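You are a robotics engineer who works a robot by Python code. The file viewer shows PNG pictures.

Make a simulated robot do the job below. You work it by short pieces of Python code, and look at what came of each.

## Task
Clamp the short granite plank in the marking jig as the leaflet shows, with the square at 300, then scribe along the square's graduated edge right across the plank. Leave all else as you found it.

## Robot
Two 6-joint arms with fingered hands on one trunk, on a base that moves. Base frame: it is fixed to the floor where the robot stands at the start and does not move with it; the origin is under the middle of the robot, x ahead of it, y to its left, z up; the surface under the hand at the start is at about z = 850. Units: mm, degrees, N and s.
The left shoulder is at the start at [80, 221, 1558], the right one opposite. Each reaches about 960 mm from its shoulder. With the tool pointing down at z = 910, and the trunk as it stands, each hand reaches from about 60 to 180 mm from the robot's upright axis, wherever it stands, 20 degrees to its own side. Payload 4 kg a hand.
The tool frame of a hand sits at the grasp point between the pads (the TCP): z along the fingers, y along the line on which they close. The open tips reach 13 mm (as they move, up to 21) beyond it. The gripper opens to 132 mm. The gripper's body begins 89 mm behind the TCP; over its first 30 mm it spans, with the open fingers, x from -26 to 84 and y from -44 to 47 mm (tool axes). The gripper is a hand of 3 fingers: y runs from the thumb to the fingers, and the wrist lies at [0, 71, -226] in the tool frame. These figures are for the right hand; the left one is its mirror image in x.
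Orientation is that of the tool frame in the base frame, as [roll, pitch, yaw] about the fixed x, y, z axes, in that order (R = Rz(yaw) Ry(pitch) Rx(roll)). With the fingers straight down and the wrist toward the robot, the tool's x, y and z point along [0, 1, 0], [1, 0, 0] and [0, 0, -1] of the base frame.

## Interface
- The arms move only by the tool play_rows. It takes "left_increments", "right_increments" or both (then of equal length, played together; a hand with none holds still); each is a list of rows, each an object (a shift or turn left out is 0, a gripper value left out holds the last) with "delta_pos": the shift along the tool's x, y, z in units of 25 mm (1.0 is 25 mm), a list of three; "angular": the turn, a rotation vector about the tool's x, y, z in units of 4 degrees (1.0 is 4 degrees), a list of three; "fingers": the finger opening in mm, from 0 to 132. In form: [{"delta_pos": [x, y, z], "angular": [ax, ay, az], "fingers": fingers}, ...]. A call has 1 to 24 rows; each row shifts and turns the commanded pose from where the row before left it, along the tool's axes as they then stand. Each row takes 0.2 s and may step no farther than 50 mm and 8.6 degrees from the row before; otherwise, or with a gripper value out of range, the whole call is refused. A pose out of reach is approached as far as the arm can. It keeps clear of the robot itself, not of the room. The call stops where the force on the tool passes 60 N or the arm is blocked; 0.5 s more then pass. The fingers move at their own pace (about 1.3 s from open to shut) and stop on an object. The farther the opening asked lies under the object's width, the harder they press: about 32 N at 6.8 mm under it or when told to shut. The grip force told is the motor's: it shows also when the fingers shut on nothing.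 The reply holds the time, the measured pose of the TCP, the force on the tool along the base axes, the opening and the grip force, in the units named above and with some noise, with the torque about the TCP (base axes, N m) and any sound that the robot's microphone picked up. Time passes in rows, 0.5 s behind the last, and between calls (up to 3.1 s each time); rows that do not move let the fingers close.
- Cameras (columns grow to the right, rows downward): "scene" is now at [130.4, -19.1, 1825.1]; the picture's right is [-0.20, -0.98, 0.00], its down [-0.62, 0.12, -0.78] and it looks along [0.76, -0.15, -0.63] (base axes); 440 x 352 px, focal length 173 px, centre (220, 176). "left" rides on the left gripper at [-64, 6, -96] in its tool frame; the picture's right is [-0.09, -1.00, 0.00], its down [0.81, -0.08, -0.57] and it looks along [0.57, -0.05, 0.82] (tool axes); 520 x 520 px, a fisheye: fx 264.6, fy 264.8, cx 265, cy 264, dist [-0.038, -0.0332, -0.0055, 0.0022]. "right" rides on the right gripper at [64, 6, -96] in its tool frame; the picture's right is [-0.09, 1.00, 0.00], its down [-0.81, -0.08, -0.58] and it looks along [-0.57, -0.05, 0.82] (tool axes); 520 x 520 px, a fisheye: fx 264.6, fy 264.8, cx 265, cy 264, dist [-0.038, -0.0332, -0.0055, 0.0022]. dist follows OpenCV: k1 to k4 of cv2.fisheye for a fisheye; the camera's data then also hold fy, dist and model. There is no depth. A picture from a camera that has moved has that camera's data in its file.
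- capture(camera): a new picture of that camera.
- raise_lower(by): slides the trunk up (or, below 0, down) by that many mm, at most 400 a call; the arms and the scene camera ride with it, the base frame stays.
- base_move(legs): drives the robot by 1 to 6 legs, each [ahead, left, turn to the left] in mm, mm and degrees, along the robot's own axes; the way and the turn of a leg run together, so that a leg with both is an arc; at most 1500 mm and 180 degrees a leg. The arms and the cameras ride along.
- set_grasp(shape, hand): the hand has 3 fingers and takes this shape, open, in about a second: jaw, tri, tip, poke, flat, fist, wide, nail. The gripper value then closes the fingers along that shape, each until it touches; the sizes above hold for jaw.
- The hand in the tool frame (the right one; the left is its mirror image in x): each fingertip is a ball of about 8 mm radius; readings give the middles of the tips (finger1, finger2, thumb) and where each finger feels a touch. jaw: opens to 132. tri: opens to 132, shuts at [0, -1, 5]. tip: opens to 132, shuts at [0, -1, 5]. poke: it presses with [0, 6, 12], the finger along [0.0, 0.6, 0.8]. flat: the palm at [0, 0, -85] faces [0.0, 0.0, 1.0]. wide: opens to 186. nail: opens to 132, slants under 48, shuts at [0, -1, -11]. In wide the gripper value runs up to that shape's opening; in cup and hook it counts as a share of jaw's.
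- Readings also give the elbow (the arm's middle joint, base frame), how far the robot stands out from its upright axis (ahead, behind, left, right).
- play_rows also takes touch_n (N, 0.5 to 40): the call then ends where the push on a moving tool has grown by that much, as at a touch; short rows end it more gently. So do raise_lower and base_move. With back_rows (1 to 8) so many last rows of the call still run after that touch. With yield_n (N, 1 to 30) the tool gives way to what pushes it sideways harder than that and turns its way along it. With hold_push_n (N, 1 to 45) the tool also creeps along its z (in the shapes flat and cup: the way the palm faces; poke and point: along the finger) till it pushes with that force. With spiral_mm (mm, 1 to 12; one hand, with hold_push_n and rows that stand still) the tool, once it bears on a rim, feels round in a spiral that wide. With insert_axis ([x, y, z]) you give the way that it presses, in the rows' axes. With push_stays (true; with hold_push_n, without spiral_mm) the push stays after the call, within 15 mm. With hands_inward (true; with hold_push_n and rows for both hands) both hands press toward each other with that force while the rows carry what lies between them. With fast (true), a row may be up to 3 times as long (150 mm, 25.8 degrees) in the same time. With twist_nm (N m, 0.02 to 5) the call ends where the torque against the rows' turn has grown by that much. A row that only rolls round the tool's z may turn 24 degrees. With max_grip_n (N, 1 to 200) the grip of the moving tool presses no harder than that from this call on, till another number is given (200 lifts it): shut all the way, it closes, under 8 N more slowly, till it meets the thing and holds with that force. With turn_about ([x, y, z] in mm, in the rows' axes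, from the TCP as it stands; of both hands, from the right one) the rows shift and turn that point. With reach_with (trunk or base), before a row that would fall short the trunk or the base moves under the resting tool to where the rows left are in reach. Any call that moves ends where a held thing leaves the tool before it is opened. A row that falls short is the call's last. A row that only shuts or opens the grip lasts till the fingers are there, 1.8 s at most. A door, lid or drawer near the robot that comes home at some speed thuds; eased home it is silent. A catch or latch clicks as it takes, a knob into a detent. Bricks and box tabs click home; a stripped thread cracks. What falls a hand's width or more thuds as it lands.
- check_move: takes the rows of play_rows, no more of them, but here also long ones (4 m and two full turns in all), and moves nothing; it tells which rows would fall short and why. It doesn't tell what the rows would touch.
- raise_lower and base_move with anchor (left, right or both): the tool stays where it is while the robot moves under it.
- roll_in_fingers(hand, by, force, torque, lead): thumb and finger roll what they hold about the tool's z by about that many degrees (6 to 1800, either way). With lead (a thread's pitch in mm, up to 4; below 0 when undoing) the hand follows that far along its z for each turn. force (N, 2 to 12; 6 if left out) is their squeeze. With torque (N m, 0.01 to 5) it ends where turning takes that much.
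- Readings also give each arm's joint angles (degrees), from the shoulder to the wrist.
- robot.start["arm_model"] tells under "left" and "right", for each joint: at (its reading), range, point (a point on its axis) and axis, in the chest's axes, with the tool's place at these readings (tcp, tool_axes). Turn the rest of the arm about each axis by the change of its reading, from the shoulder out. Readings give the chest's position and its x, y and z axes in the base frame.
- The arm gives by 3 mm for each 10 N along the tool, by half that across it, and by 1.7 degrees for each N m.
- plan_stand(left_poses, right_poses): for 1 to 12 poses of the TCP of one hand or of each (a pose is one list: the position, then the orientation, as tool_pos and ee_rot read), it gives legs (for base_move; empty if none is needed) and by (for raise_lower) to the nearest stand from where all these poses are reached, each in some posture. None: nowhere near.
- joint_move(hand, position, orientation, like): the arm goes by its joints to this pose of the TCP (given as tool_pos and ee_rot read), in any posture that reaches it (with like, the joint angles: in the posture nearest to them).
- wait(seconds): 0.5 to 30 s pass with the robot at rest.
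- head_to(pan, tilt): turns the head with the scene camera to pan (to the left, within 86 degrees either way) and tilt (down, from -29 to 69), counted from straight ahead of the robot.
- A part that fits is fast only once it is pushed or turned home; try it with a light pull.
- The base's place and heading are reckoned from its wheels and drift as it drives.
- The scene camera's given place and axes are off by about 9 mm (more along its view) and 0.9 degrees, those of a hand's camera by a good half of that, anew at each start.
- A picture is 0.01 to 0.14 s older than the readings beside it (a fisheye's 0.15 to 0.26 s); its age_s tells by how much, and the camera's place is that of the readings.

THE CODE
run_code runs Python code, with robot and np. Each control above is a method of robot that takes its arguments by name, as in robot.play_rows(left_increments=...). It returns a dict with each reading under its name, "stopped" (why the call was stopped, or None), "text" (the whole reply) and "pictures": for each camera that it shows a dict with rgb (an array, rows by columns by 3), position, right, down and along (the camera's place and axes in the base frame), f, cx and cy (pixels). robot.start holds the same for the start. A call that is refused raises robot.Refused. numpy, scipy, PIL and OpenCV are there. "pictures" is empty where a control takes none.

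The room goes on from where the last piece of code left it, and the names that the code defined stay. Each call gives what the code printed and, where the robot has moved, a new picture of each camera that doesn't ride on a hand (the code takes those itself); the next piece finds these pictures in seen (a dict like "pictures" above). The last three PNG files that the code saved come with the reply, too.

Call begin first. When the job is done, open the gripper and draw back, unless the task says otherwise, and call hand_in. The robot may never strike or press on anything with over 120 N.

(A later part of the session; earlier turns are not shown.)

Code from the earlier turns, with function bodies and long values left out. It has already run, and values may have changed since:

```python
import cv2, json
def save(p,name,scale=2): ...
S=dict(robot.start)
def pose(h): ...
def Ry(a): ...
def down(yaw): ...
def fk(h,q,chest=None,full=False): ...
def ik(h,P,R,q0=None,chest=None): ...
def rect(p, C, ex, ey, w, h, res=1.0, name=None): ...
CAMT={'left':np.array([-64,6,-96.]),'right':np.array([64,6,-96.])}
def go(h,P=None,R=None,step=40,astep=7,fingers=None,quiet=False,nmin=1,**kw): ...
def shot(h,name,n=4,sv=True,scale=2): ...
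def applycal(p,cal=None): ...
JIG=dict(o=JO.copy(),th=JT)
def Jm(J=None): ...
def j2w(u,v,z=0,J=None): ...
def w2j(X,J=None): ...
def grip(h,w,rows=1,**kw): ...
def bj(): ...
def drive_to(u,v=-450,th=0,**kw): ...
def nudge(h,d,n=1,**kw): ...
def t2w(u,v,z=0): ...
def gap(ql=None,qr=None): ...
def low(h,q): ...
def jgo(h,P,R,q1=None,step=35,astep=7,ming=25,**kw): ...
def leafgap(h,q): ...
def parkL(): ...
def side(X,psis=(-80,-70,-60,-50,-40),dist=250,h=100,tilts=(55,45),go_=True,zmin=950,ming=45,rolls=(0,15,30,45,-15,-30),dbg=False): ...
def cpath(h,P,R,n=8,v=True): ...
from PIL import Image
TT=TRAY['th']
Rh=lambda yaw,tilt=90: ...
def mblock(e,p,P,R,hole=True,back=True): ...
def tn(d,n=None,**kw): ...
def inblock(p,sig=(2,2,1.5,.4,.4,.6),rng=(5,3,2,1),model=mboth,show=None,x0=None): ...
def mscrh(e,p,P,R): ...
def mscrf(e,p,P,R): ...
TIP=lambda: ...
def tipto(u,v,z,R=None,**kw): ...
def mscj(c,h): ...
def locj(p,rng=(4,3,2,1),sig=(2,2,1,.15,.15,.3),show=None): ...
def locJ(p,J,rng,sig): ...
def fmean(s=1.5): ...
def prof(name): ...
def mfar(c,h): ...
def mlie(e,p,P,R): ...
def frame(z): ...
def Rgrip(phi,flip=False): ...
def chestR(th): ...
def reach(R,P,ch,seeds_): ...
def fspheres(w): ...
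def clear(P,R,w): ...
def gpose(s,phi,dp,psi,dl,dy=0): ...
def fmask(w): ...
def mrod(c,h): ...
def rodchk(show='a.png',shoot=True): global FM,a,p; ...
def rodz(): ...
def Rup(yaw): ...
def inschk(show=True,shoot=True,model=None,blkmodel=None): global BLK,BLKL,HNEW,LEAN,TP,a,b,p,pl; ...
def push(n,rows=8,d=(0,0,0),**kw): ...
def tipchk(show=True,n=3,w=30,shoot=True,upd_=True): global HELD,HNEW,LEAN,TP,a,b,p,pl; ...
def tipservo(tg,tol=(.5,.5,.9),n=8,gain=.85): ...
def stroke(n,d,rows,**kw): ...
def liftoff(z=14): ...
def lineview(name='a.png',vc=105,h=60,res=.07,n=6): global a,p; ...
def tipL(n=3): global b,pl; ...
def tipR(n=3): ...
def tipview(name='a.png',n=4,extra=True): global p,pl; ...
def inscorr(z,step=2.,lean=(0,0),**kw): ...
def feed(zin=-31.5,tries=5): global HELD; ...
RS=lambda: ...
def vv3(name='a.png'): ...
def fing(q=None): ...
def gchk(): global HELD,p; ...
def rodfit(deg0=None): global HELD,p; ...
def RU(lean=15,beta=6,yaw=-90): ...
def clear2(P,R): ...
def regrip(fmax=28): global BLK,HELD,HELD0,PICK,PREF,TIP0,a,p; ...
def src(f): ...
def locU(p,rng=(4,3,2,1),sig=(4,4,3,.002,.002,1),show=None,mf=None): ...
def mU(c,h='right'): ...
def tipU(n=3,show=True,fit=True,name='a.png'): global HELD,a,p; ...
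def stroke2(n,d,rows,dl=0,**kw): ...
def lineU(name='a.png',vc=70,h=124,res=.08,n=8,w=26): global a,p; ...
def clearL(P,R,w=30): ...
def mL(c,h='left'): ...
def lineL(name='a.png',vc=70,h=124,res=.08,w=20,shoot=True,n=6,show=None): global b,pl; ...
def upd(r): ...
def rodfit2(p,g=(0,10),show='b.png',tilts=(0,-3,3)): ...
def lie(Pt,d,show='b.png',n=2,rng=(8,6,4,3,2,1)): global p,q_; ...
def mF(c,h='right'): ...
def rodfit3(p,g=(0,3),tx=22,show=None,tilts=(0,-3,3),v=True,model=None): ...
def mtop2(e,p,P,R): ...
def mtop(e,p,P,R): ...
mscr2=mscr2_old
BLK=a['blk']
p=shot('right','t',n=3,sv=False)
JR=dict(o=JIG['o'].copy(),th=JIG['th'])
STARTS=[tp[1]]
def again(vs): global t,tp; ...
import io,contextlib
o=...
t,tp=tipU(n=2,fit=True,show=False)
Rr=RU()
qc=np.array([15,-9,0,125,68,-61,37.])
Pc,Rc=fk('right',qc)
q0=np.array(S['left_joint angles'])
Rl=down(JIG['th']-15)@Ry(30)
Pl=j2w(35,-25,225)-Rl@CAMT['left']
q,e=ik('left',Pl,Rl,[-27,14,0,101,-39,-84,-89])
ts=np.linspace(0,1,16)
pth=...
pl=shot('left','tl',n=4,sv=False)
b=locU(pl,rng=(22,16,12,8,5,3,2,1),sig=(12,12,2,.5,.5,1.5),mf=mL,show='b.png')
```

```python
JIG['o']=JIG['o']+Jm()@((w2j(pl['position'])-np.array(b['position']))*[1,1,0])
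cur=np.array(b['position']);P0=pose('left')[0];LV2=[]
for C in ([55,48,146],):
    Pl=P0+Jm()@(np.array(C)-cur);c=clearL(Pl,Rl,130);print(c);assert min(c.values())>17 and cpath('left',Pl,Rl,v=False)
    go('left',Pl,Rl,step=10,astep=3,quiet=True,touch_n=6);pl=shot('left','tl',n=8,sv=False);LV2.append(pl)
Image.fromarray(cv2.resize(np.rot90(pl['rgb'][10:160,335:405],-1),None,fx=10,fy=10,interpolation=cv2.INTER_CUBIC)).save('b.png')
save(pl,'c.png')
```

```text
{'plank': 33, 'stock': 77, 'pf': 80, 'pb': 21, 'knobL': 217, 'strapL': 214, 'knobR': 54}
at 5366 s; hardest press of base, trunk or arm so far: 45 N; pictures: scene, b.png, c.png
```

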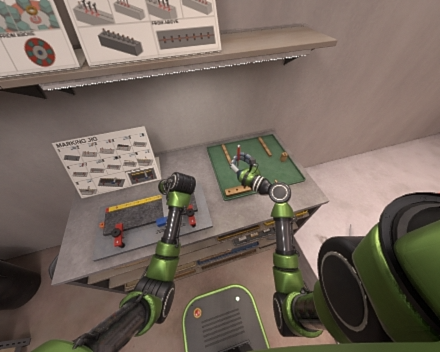

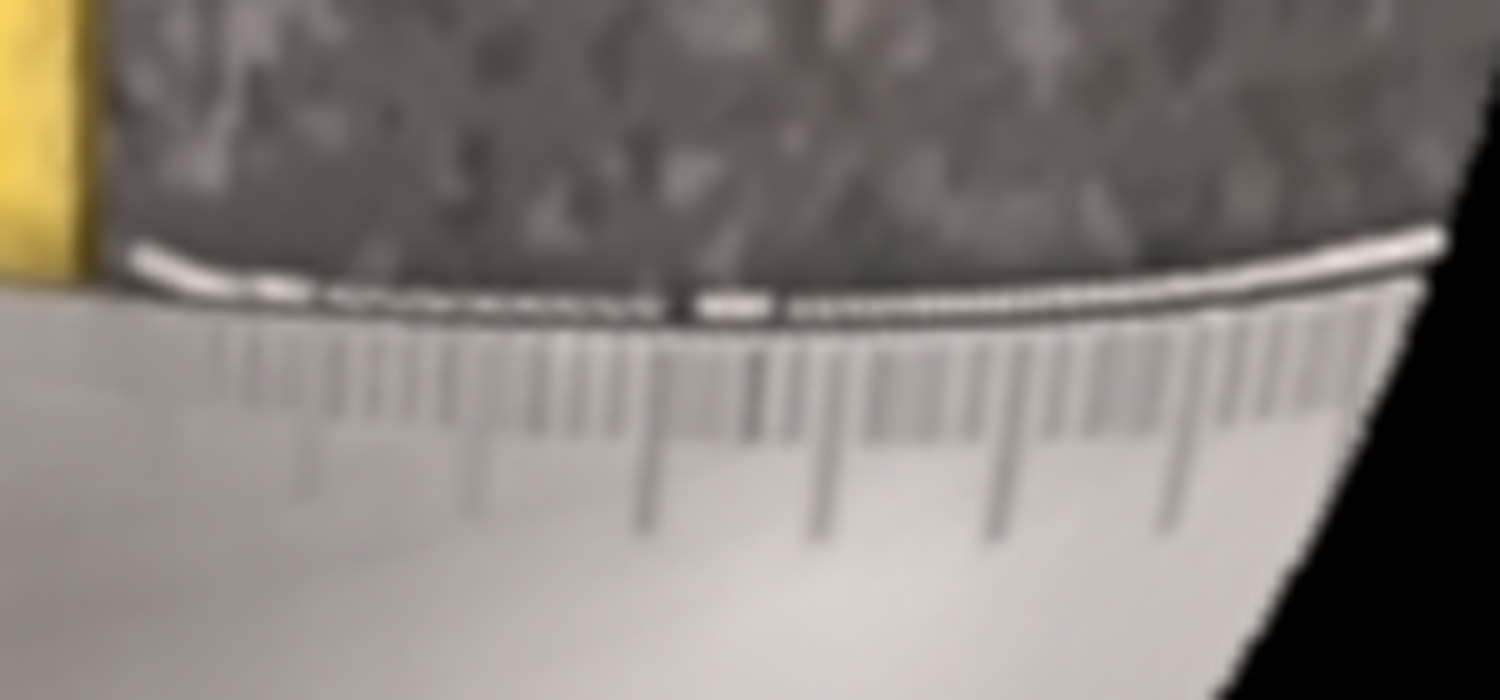

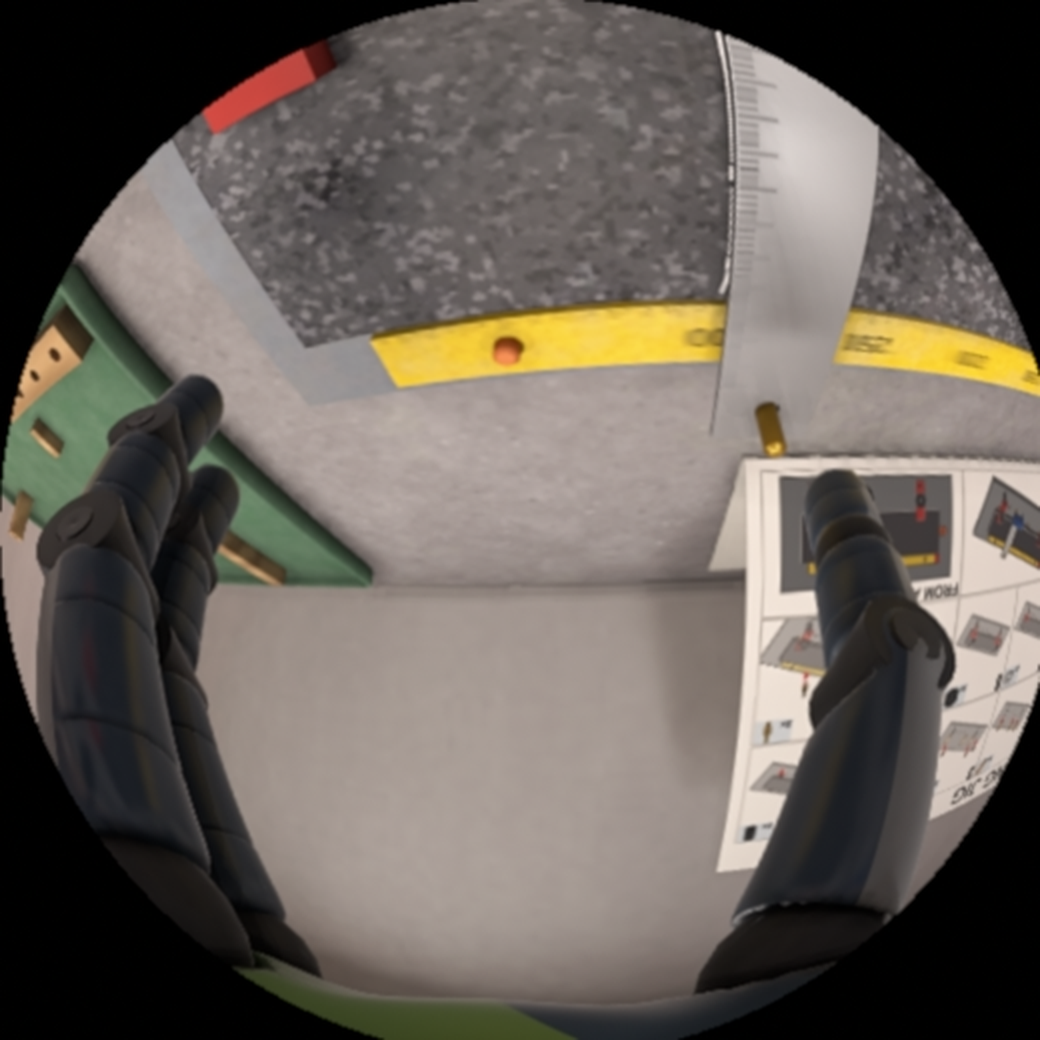

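```python
nudge('left',Jm()@np.array([0,-30,90.]),6,quiet=True)
JIG.update(o=JR['o'].copy(),th=JR['th'])
parkL()
drive_to(382,-505);drive_to(382,-442);print(bj(),gap());rodfit(0)
R=Rup(TT);P=BLK[0]+[0,0,35]-R@TIP();assert cpath('right',P,R,n=3,v=False)
go('right',P,R,step=10,astep=2,quiet=True,touch_n=3)
LS=side(t2w(718,210,55),psis=(-95,-85,-75,-65),h=135,dist=235,zmin=968,ming=42,go_=True)
p=shot('right','t',n=3,sv=False);pl=shot('left','tl',n=3,sv=False)
a=inblock(p,model=mblock,sig=(8,8,1.5,.002,.002,.6),rng=(16,12,8,6,4,3,2,1),show='a.png');print(a['nfeat'])
b=inblock(pl,model=mblock,sig=(3,3,3,.1,.1,.5),rng=(8,6,4,3,2,1),show='b.png',x0=a['blk']);print(b['nfeat']);save(p,'t.png')
```

```text
park low 1028 leaf 185
base [ -48.5 -153.9   -9.8] stop None
base [  14.9 -166.8   -9.7] stop None
(array([ 382.06, -438.67]), np.float64(-0.5618232463854405)) 311.65315227248203
  inl 89 grip [-0.3  2.7] top x 55.6 deg [-0.1 -0.5] tip [621.8 145.  164.8] touch [[11.6, 4.0, 4.1], [-12.9, 5.4, 5.5], [-0.4, -5.5, 4.6]] F [-0.   0.1 -0.2] T [-0.    0.02  0.03]
  side -95 55 45 [-22.  21.   0.  87.  62. -42. 159.] gap 69 low 982 leaf 433
fit n 67 inl 64 x [-1.33  3.61 -2.   -0.   -0.    0.22]
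fit n 88 inl 71 x [-1.73  3.83  2.55 -0.01 -0.05 -0.05]
at 5398 s; hardest press of base, trunk or arm so far: 45 N; pictures: scene, a.png, b.png, t.png
```

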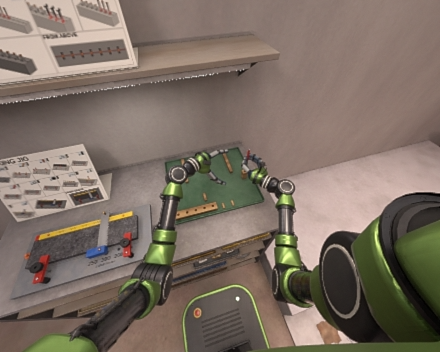

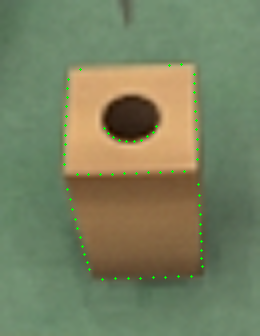

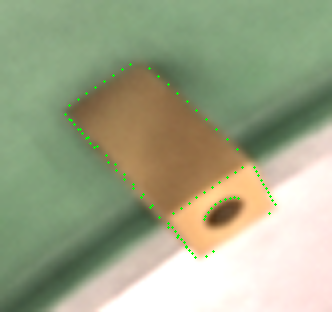

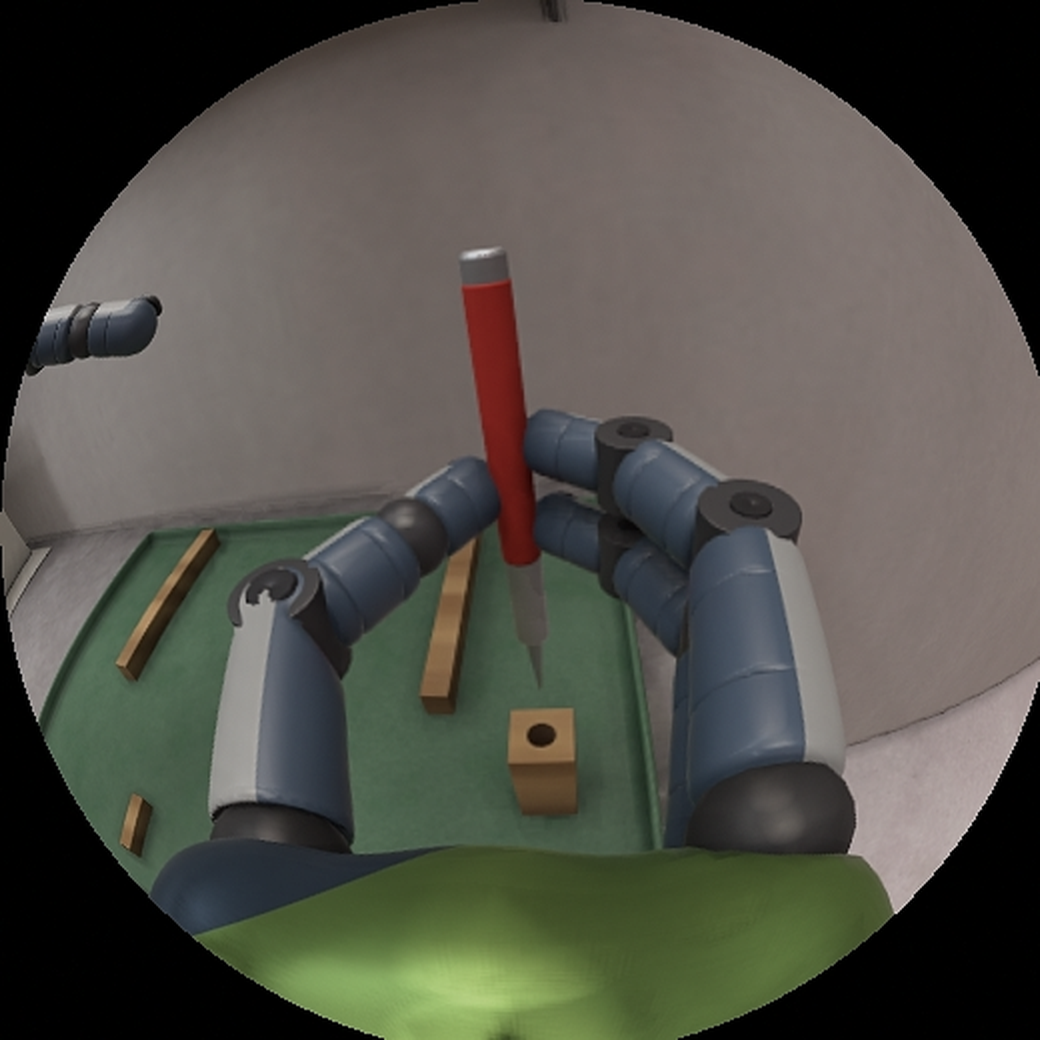

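```python
BLK=a['blk'];BLKL=b['blk']
inschk(shoot=False,show=False);HELD=HNEW
inscorr(7);inschk(show=False);HELD=HNEW
assert np.abs(TP[:2]).max()<3.5
inscorr(-22,step=2.5);inschk(model=mscr2,show=False);HELD=HNEW
ok=feed();print(ok);inschk(model=mscr2);HELD=HNEW
```

```text
67 inl 64 x / 88 inl 72 x / 172 inl 155 | tip [ 2.2 -4.9 37.3] lean [-0.6  0.7] | grip y,z [-0.6  3.6] top x 55.3 deg [-0.3 -0.2] F [-0.2 -0.  -0.2]
71 inl 69 x / 88 inl 66 x / 180 inl 172 | tip [-1.8  0.7  5.2] lean [-0.2  0.2] | grip y,z [-0.6  3.5] top x 55.2 deg [-0.4 -0.1] F [ 0.2 -1.2 -0.5]
71 inl 60 x / 89 inl 68 x / 148 inl 140 | tip [ -1.5  -1.5 -22.5] lean [0.4 0.1] | grip y,z [-0.5  3.2] top x 55.3 deg [-0.3  0.1] F [-0.   0.1  0.3]
71 inl 60 x / 89 inl 61 x / 149 inl 142 | tip [ -0.4   0.4 -25.7] lean [0.4 0.2] | grip y,z [-0.5  3.3] top x 55.3 deg [-0.3  0.1] F [-0.5  0.7 -0.8]
71 inl 60 x / 88 inl 65 x / 144 inl 133 | tip [ -0.8   0.5 -35. ] lean [0.4 0.2] | grip y,z [-0.5  3.1] top x 55.3 deg [-0.3  0.2] F [-0.9 -0.  -0.4]
True
71 inl 64 x / 89 inl 70 x / 144 inl 131 | tip [ -0.8   0.5 -35.1] lean [0.4 0.2] | grip y,z [-0.5  3.1] top x 55.3 deg [-0.3  0.2] F [ 0.  -0.8 -1.2]
at 5423 s; hardest press of base, trunk or arm so far: 45 N; pictures: scene, a.png
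```

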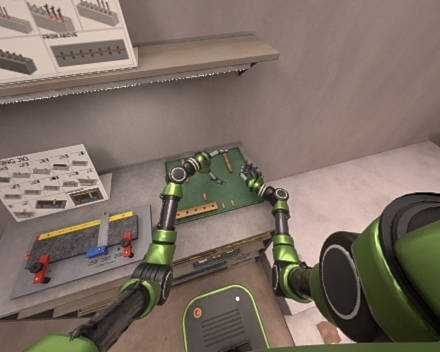

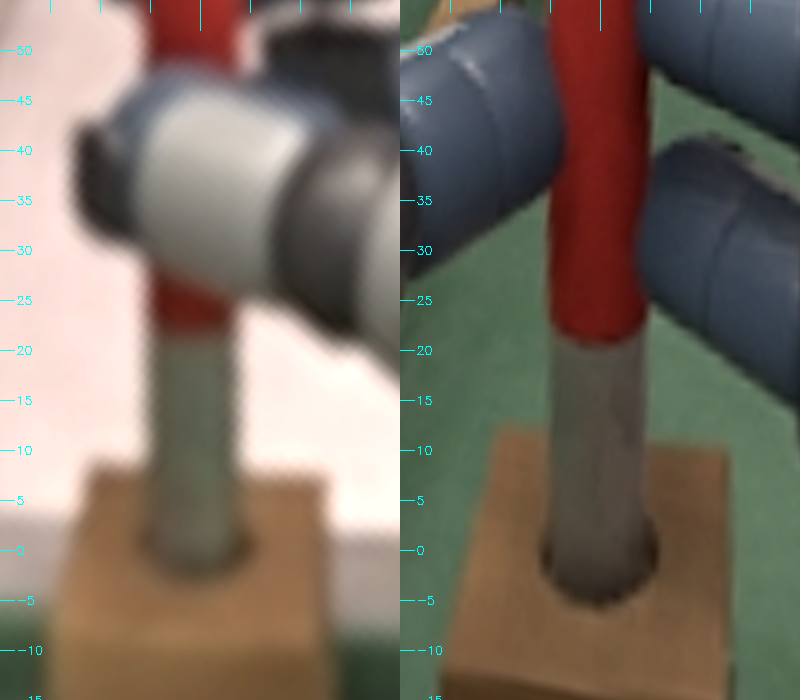

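```python
r=nudge('right',np.array([0,0,-49.5-TP[2]]),10,quiet=True,touch_n=2)
grip('right',34,2,quiet=True,max_grip_n=200);tn([0,0,-55],8);p=shot('right','t',n=2,sv=False);save(p,'c.png',1)
parkL()
nudge('right',np.array([0,0,150.]),8,quiet=True)
qc=np.array([15,-9,0,125,68,-61,37.]);Pc,Rc=fk('right',qc);assert cpath('right',Pc,Rc,v=False);go('right',Pc,Rc,step=15,astep=3,quiet=True)
grip('right',132,2,quiet=True)
drive_to(382,-505);drive_to(-200,-500);print(bj())
Rv=Rh(JIG['th'],25);Pv=j2w(-50,20,400)-Rv@CAMT['right'];ok=cpath('right',Pv,Rv,n=6);print(ok,w2j(Pv))
```

```text
park low 979 leaf 172
base [ -55.  -159.4   -9.7] stop None
base [ 44.7 401.4  -9.7] stop None
(array([-183.66, -499.49]), np.float64(-0.5618232463854405))
    (np.float64(0.0), [12, -8, 0, 132, 57, -68, 55], 1100, 312)
    (np.float64(0.0), [9, -4, 0, 137, 49, -78, 71], 1106, 312)
    (np.float64(0.0), [5, 1, 0, 140, 44, -90, 85], 1112, 312)
    (np.float64(0.0), [2, 8, 0, 141, 42, -101, 98], 1119, 312)
    (np.float64(0.0), [-2, 15, 0, 139, 43, -112, 110], 1079, 312)
    (np.float64(11.9), [-4, 18, 0, 137, 45, -116, 120], 1091, 312)
False [-56.     2.57 285.95]
at 5448 s; hardest press of base, trunk or arm so far: 45 N; pictures: scene, c.png
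```

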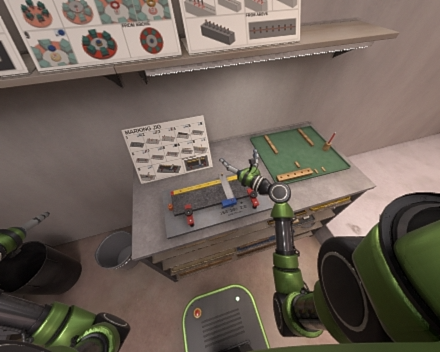

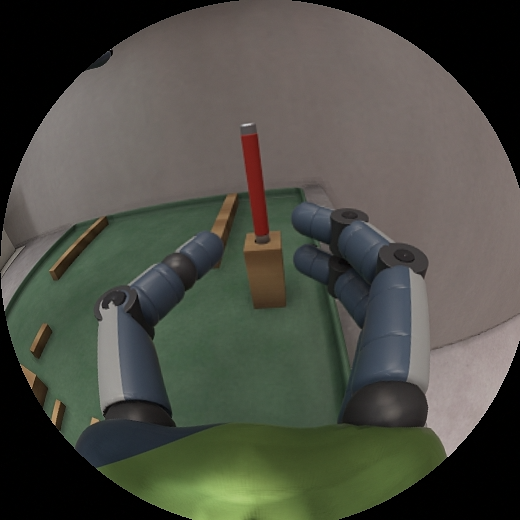

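```python
for tl,C in ((40,(-40,-20,370)),(50,(-40,-40,360)),(55,(-30,-50,350))):
    Rv=Rh(JIG['th'],tl);Pv=j2w(*C)-Rv@CAMT['right']
    if cpath('right',Pv,Rv,n=6,v=False): break
else: raise RuntimeError('no pose')
print(tl,w2j(Pv));go('right',Pv,Rv,step=15,astep=4,quiet=True)
p=shot('right','t',n=6,sv=False);save(p,'a.png',3)
```

```text
40 [-46.    -7.32 255.32]
at 5454 s; hardest press of base, trunk or arm so far: 45 N; pictures: scene, a.png
```

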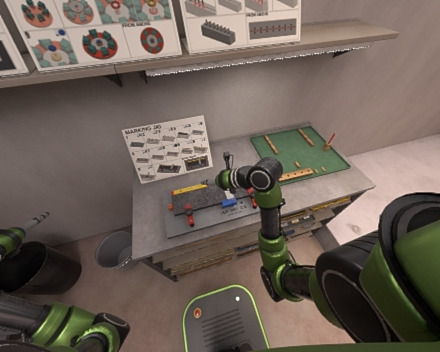

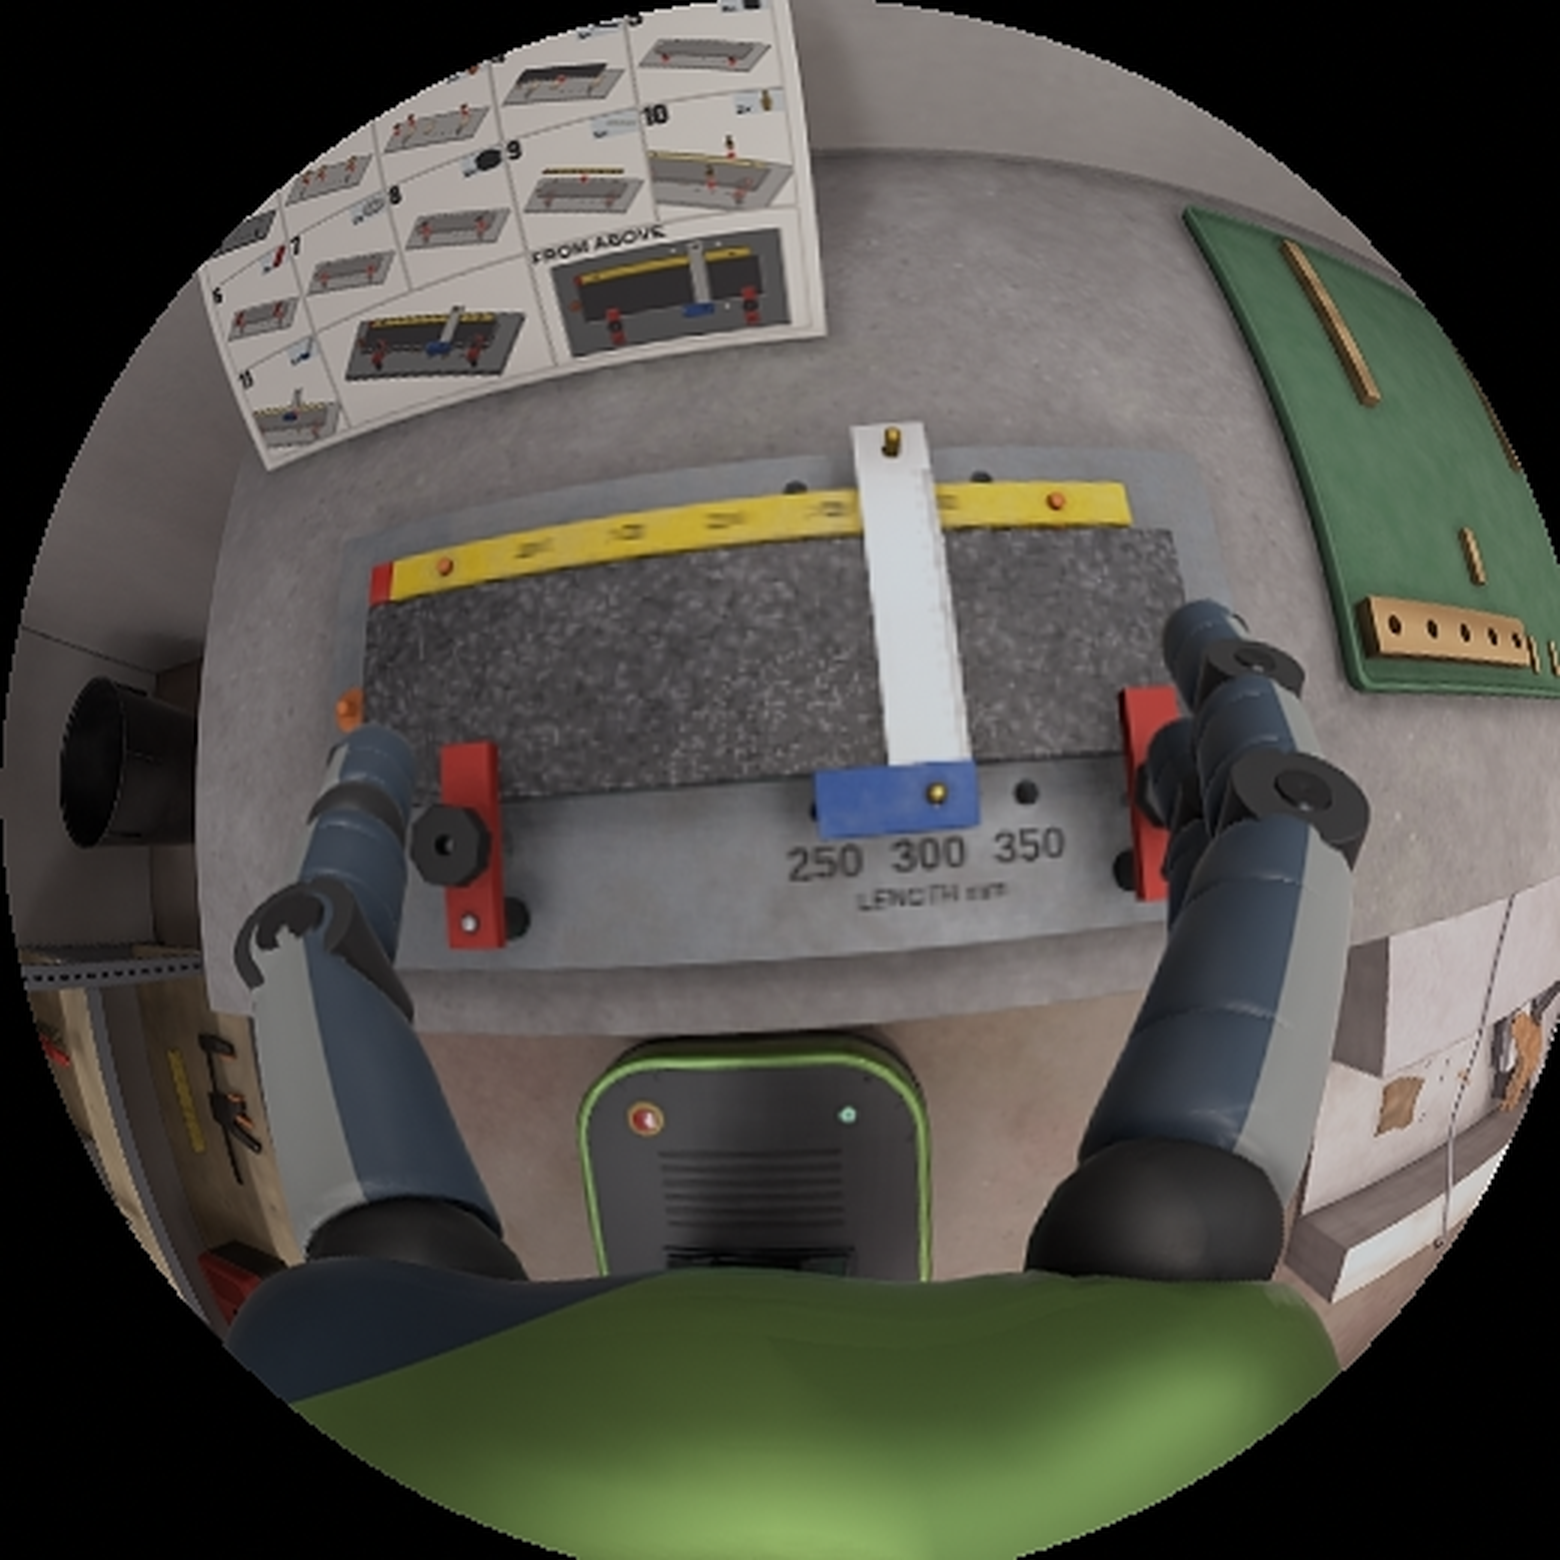

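```python
q=dict(p);M=Jm();P,R=p['tool'];q['tool']=(M.T@(P-JIG['o']),M.T@R);applycal(q)
im=np.clip(rect(q,np.array([-70,70,36.6]),np.array([1.,0,0]),np.array([0,1.,0]),460,170,.28)*1.3,0,255).astype(np.uint8);Image.fromarray(im).save('a.png')
qc=np.array([15,-9,0,125,68,-61,37.]);Pc,Rc=fk('right',qc);assert cpath('right',Pc,Rc,v=False);go('right',Pc,Rc,step=15,astep=4,quiet=True)
drive_to(-100,-780)
r=robot.wait(seconds=2);print([l for l in r['text'].split('\n') if 'grip_width' in l or 'hardest' in l or 'stops' in l or 'sound' in l])
sc=robot.capture(camera='scene')['pictures']['scene'];save(sc,'c.png',3)
```

```text
base [-242.1  362.4   -9.9] stop None
['left_grip_width: 130.7', 'right_grip_width: 131.0', 'hardest press of base, trunk or arm so far: 45 N', 'stops so far: 1']
at 5461 s; hardest press of base, trunk or arm so far: 45 N; pictures: scene, a.png, c.png
```

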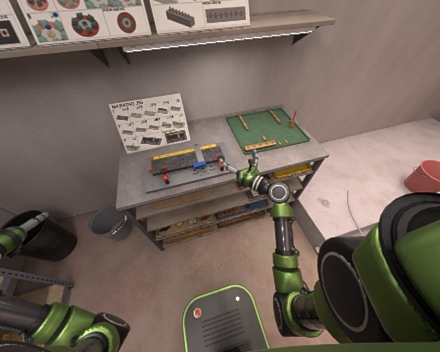

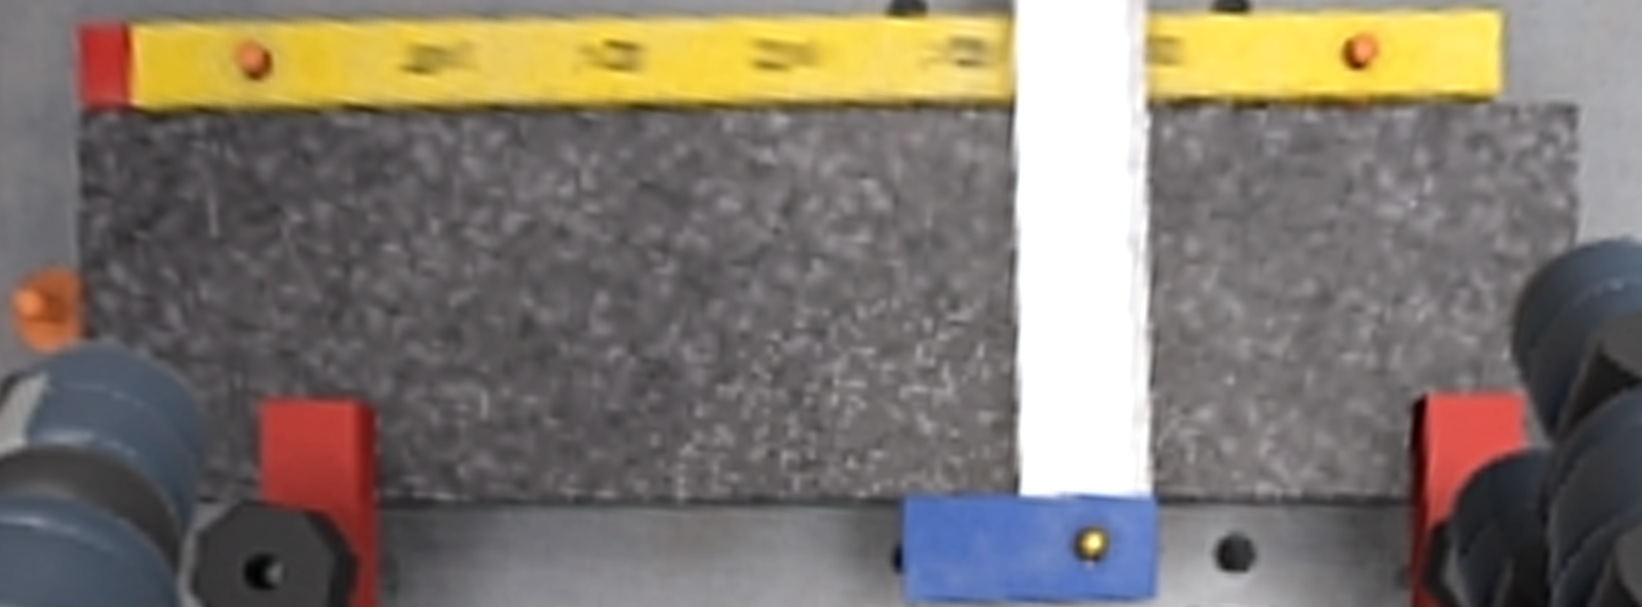

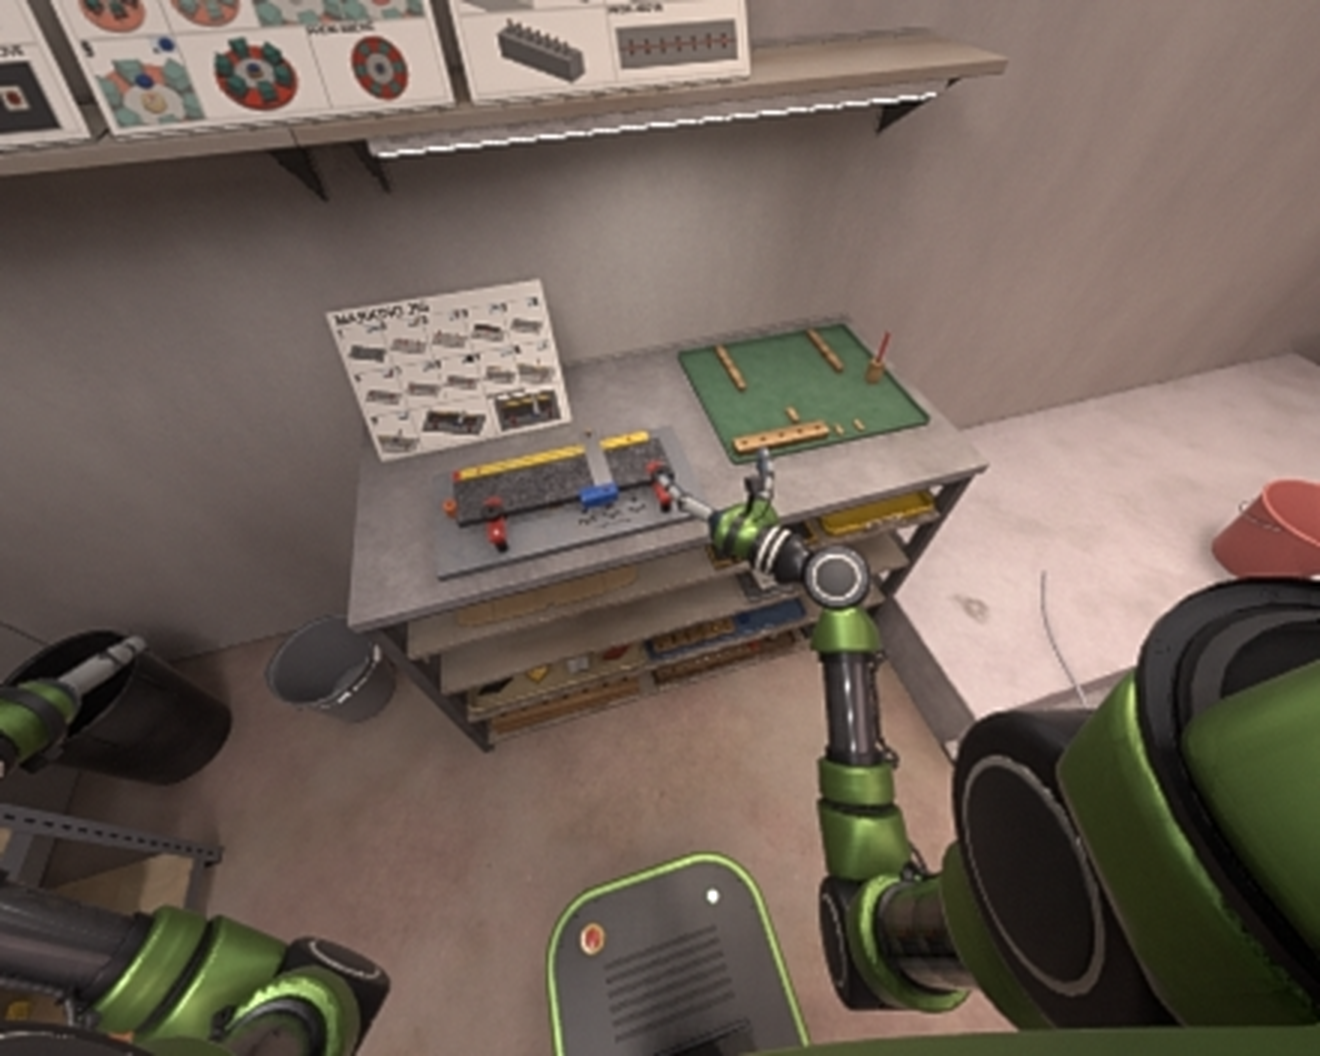

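Request:
hand_in()

```text
Handed in.
```

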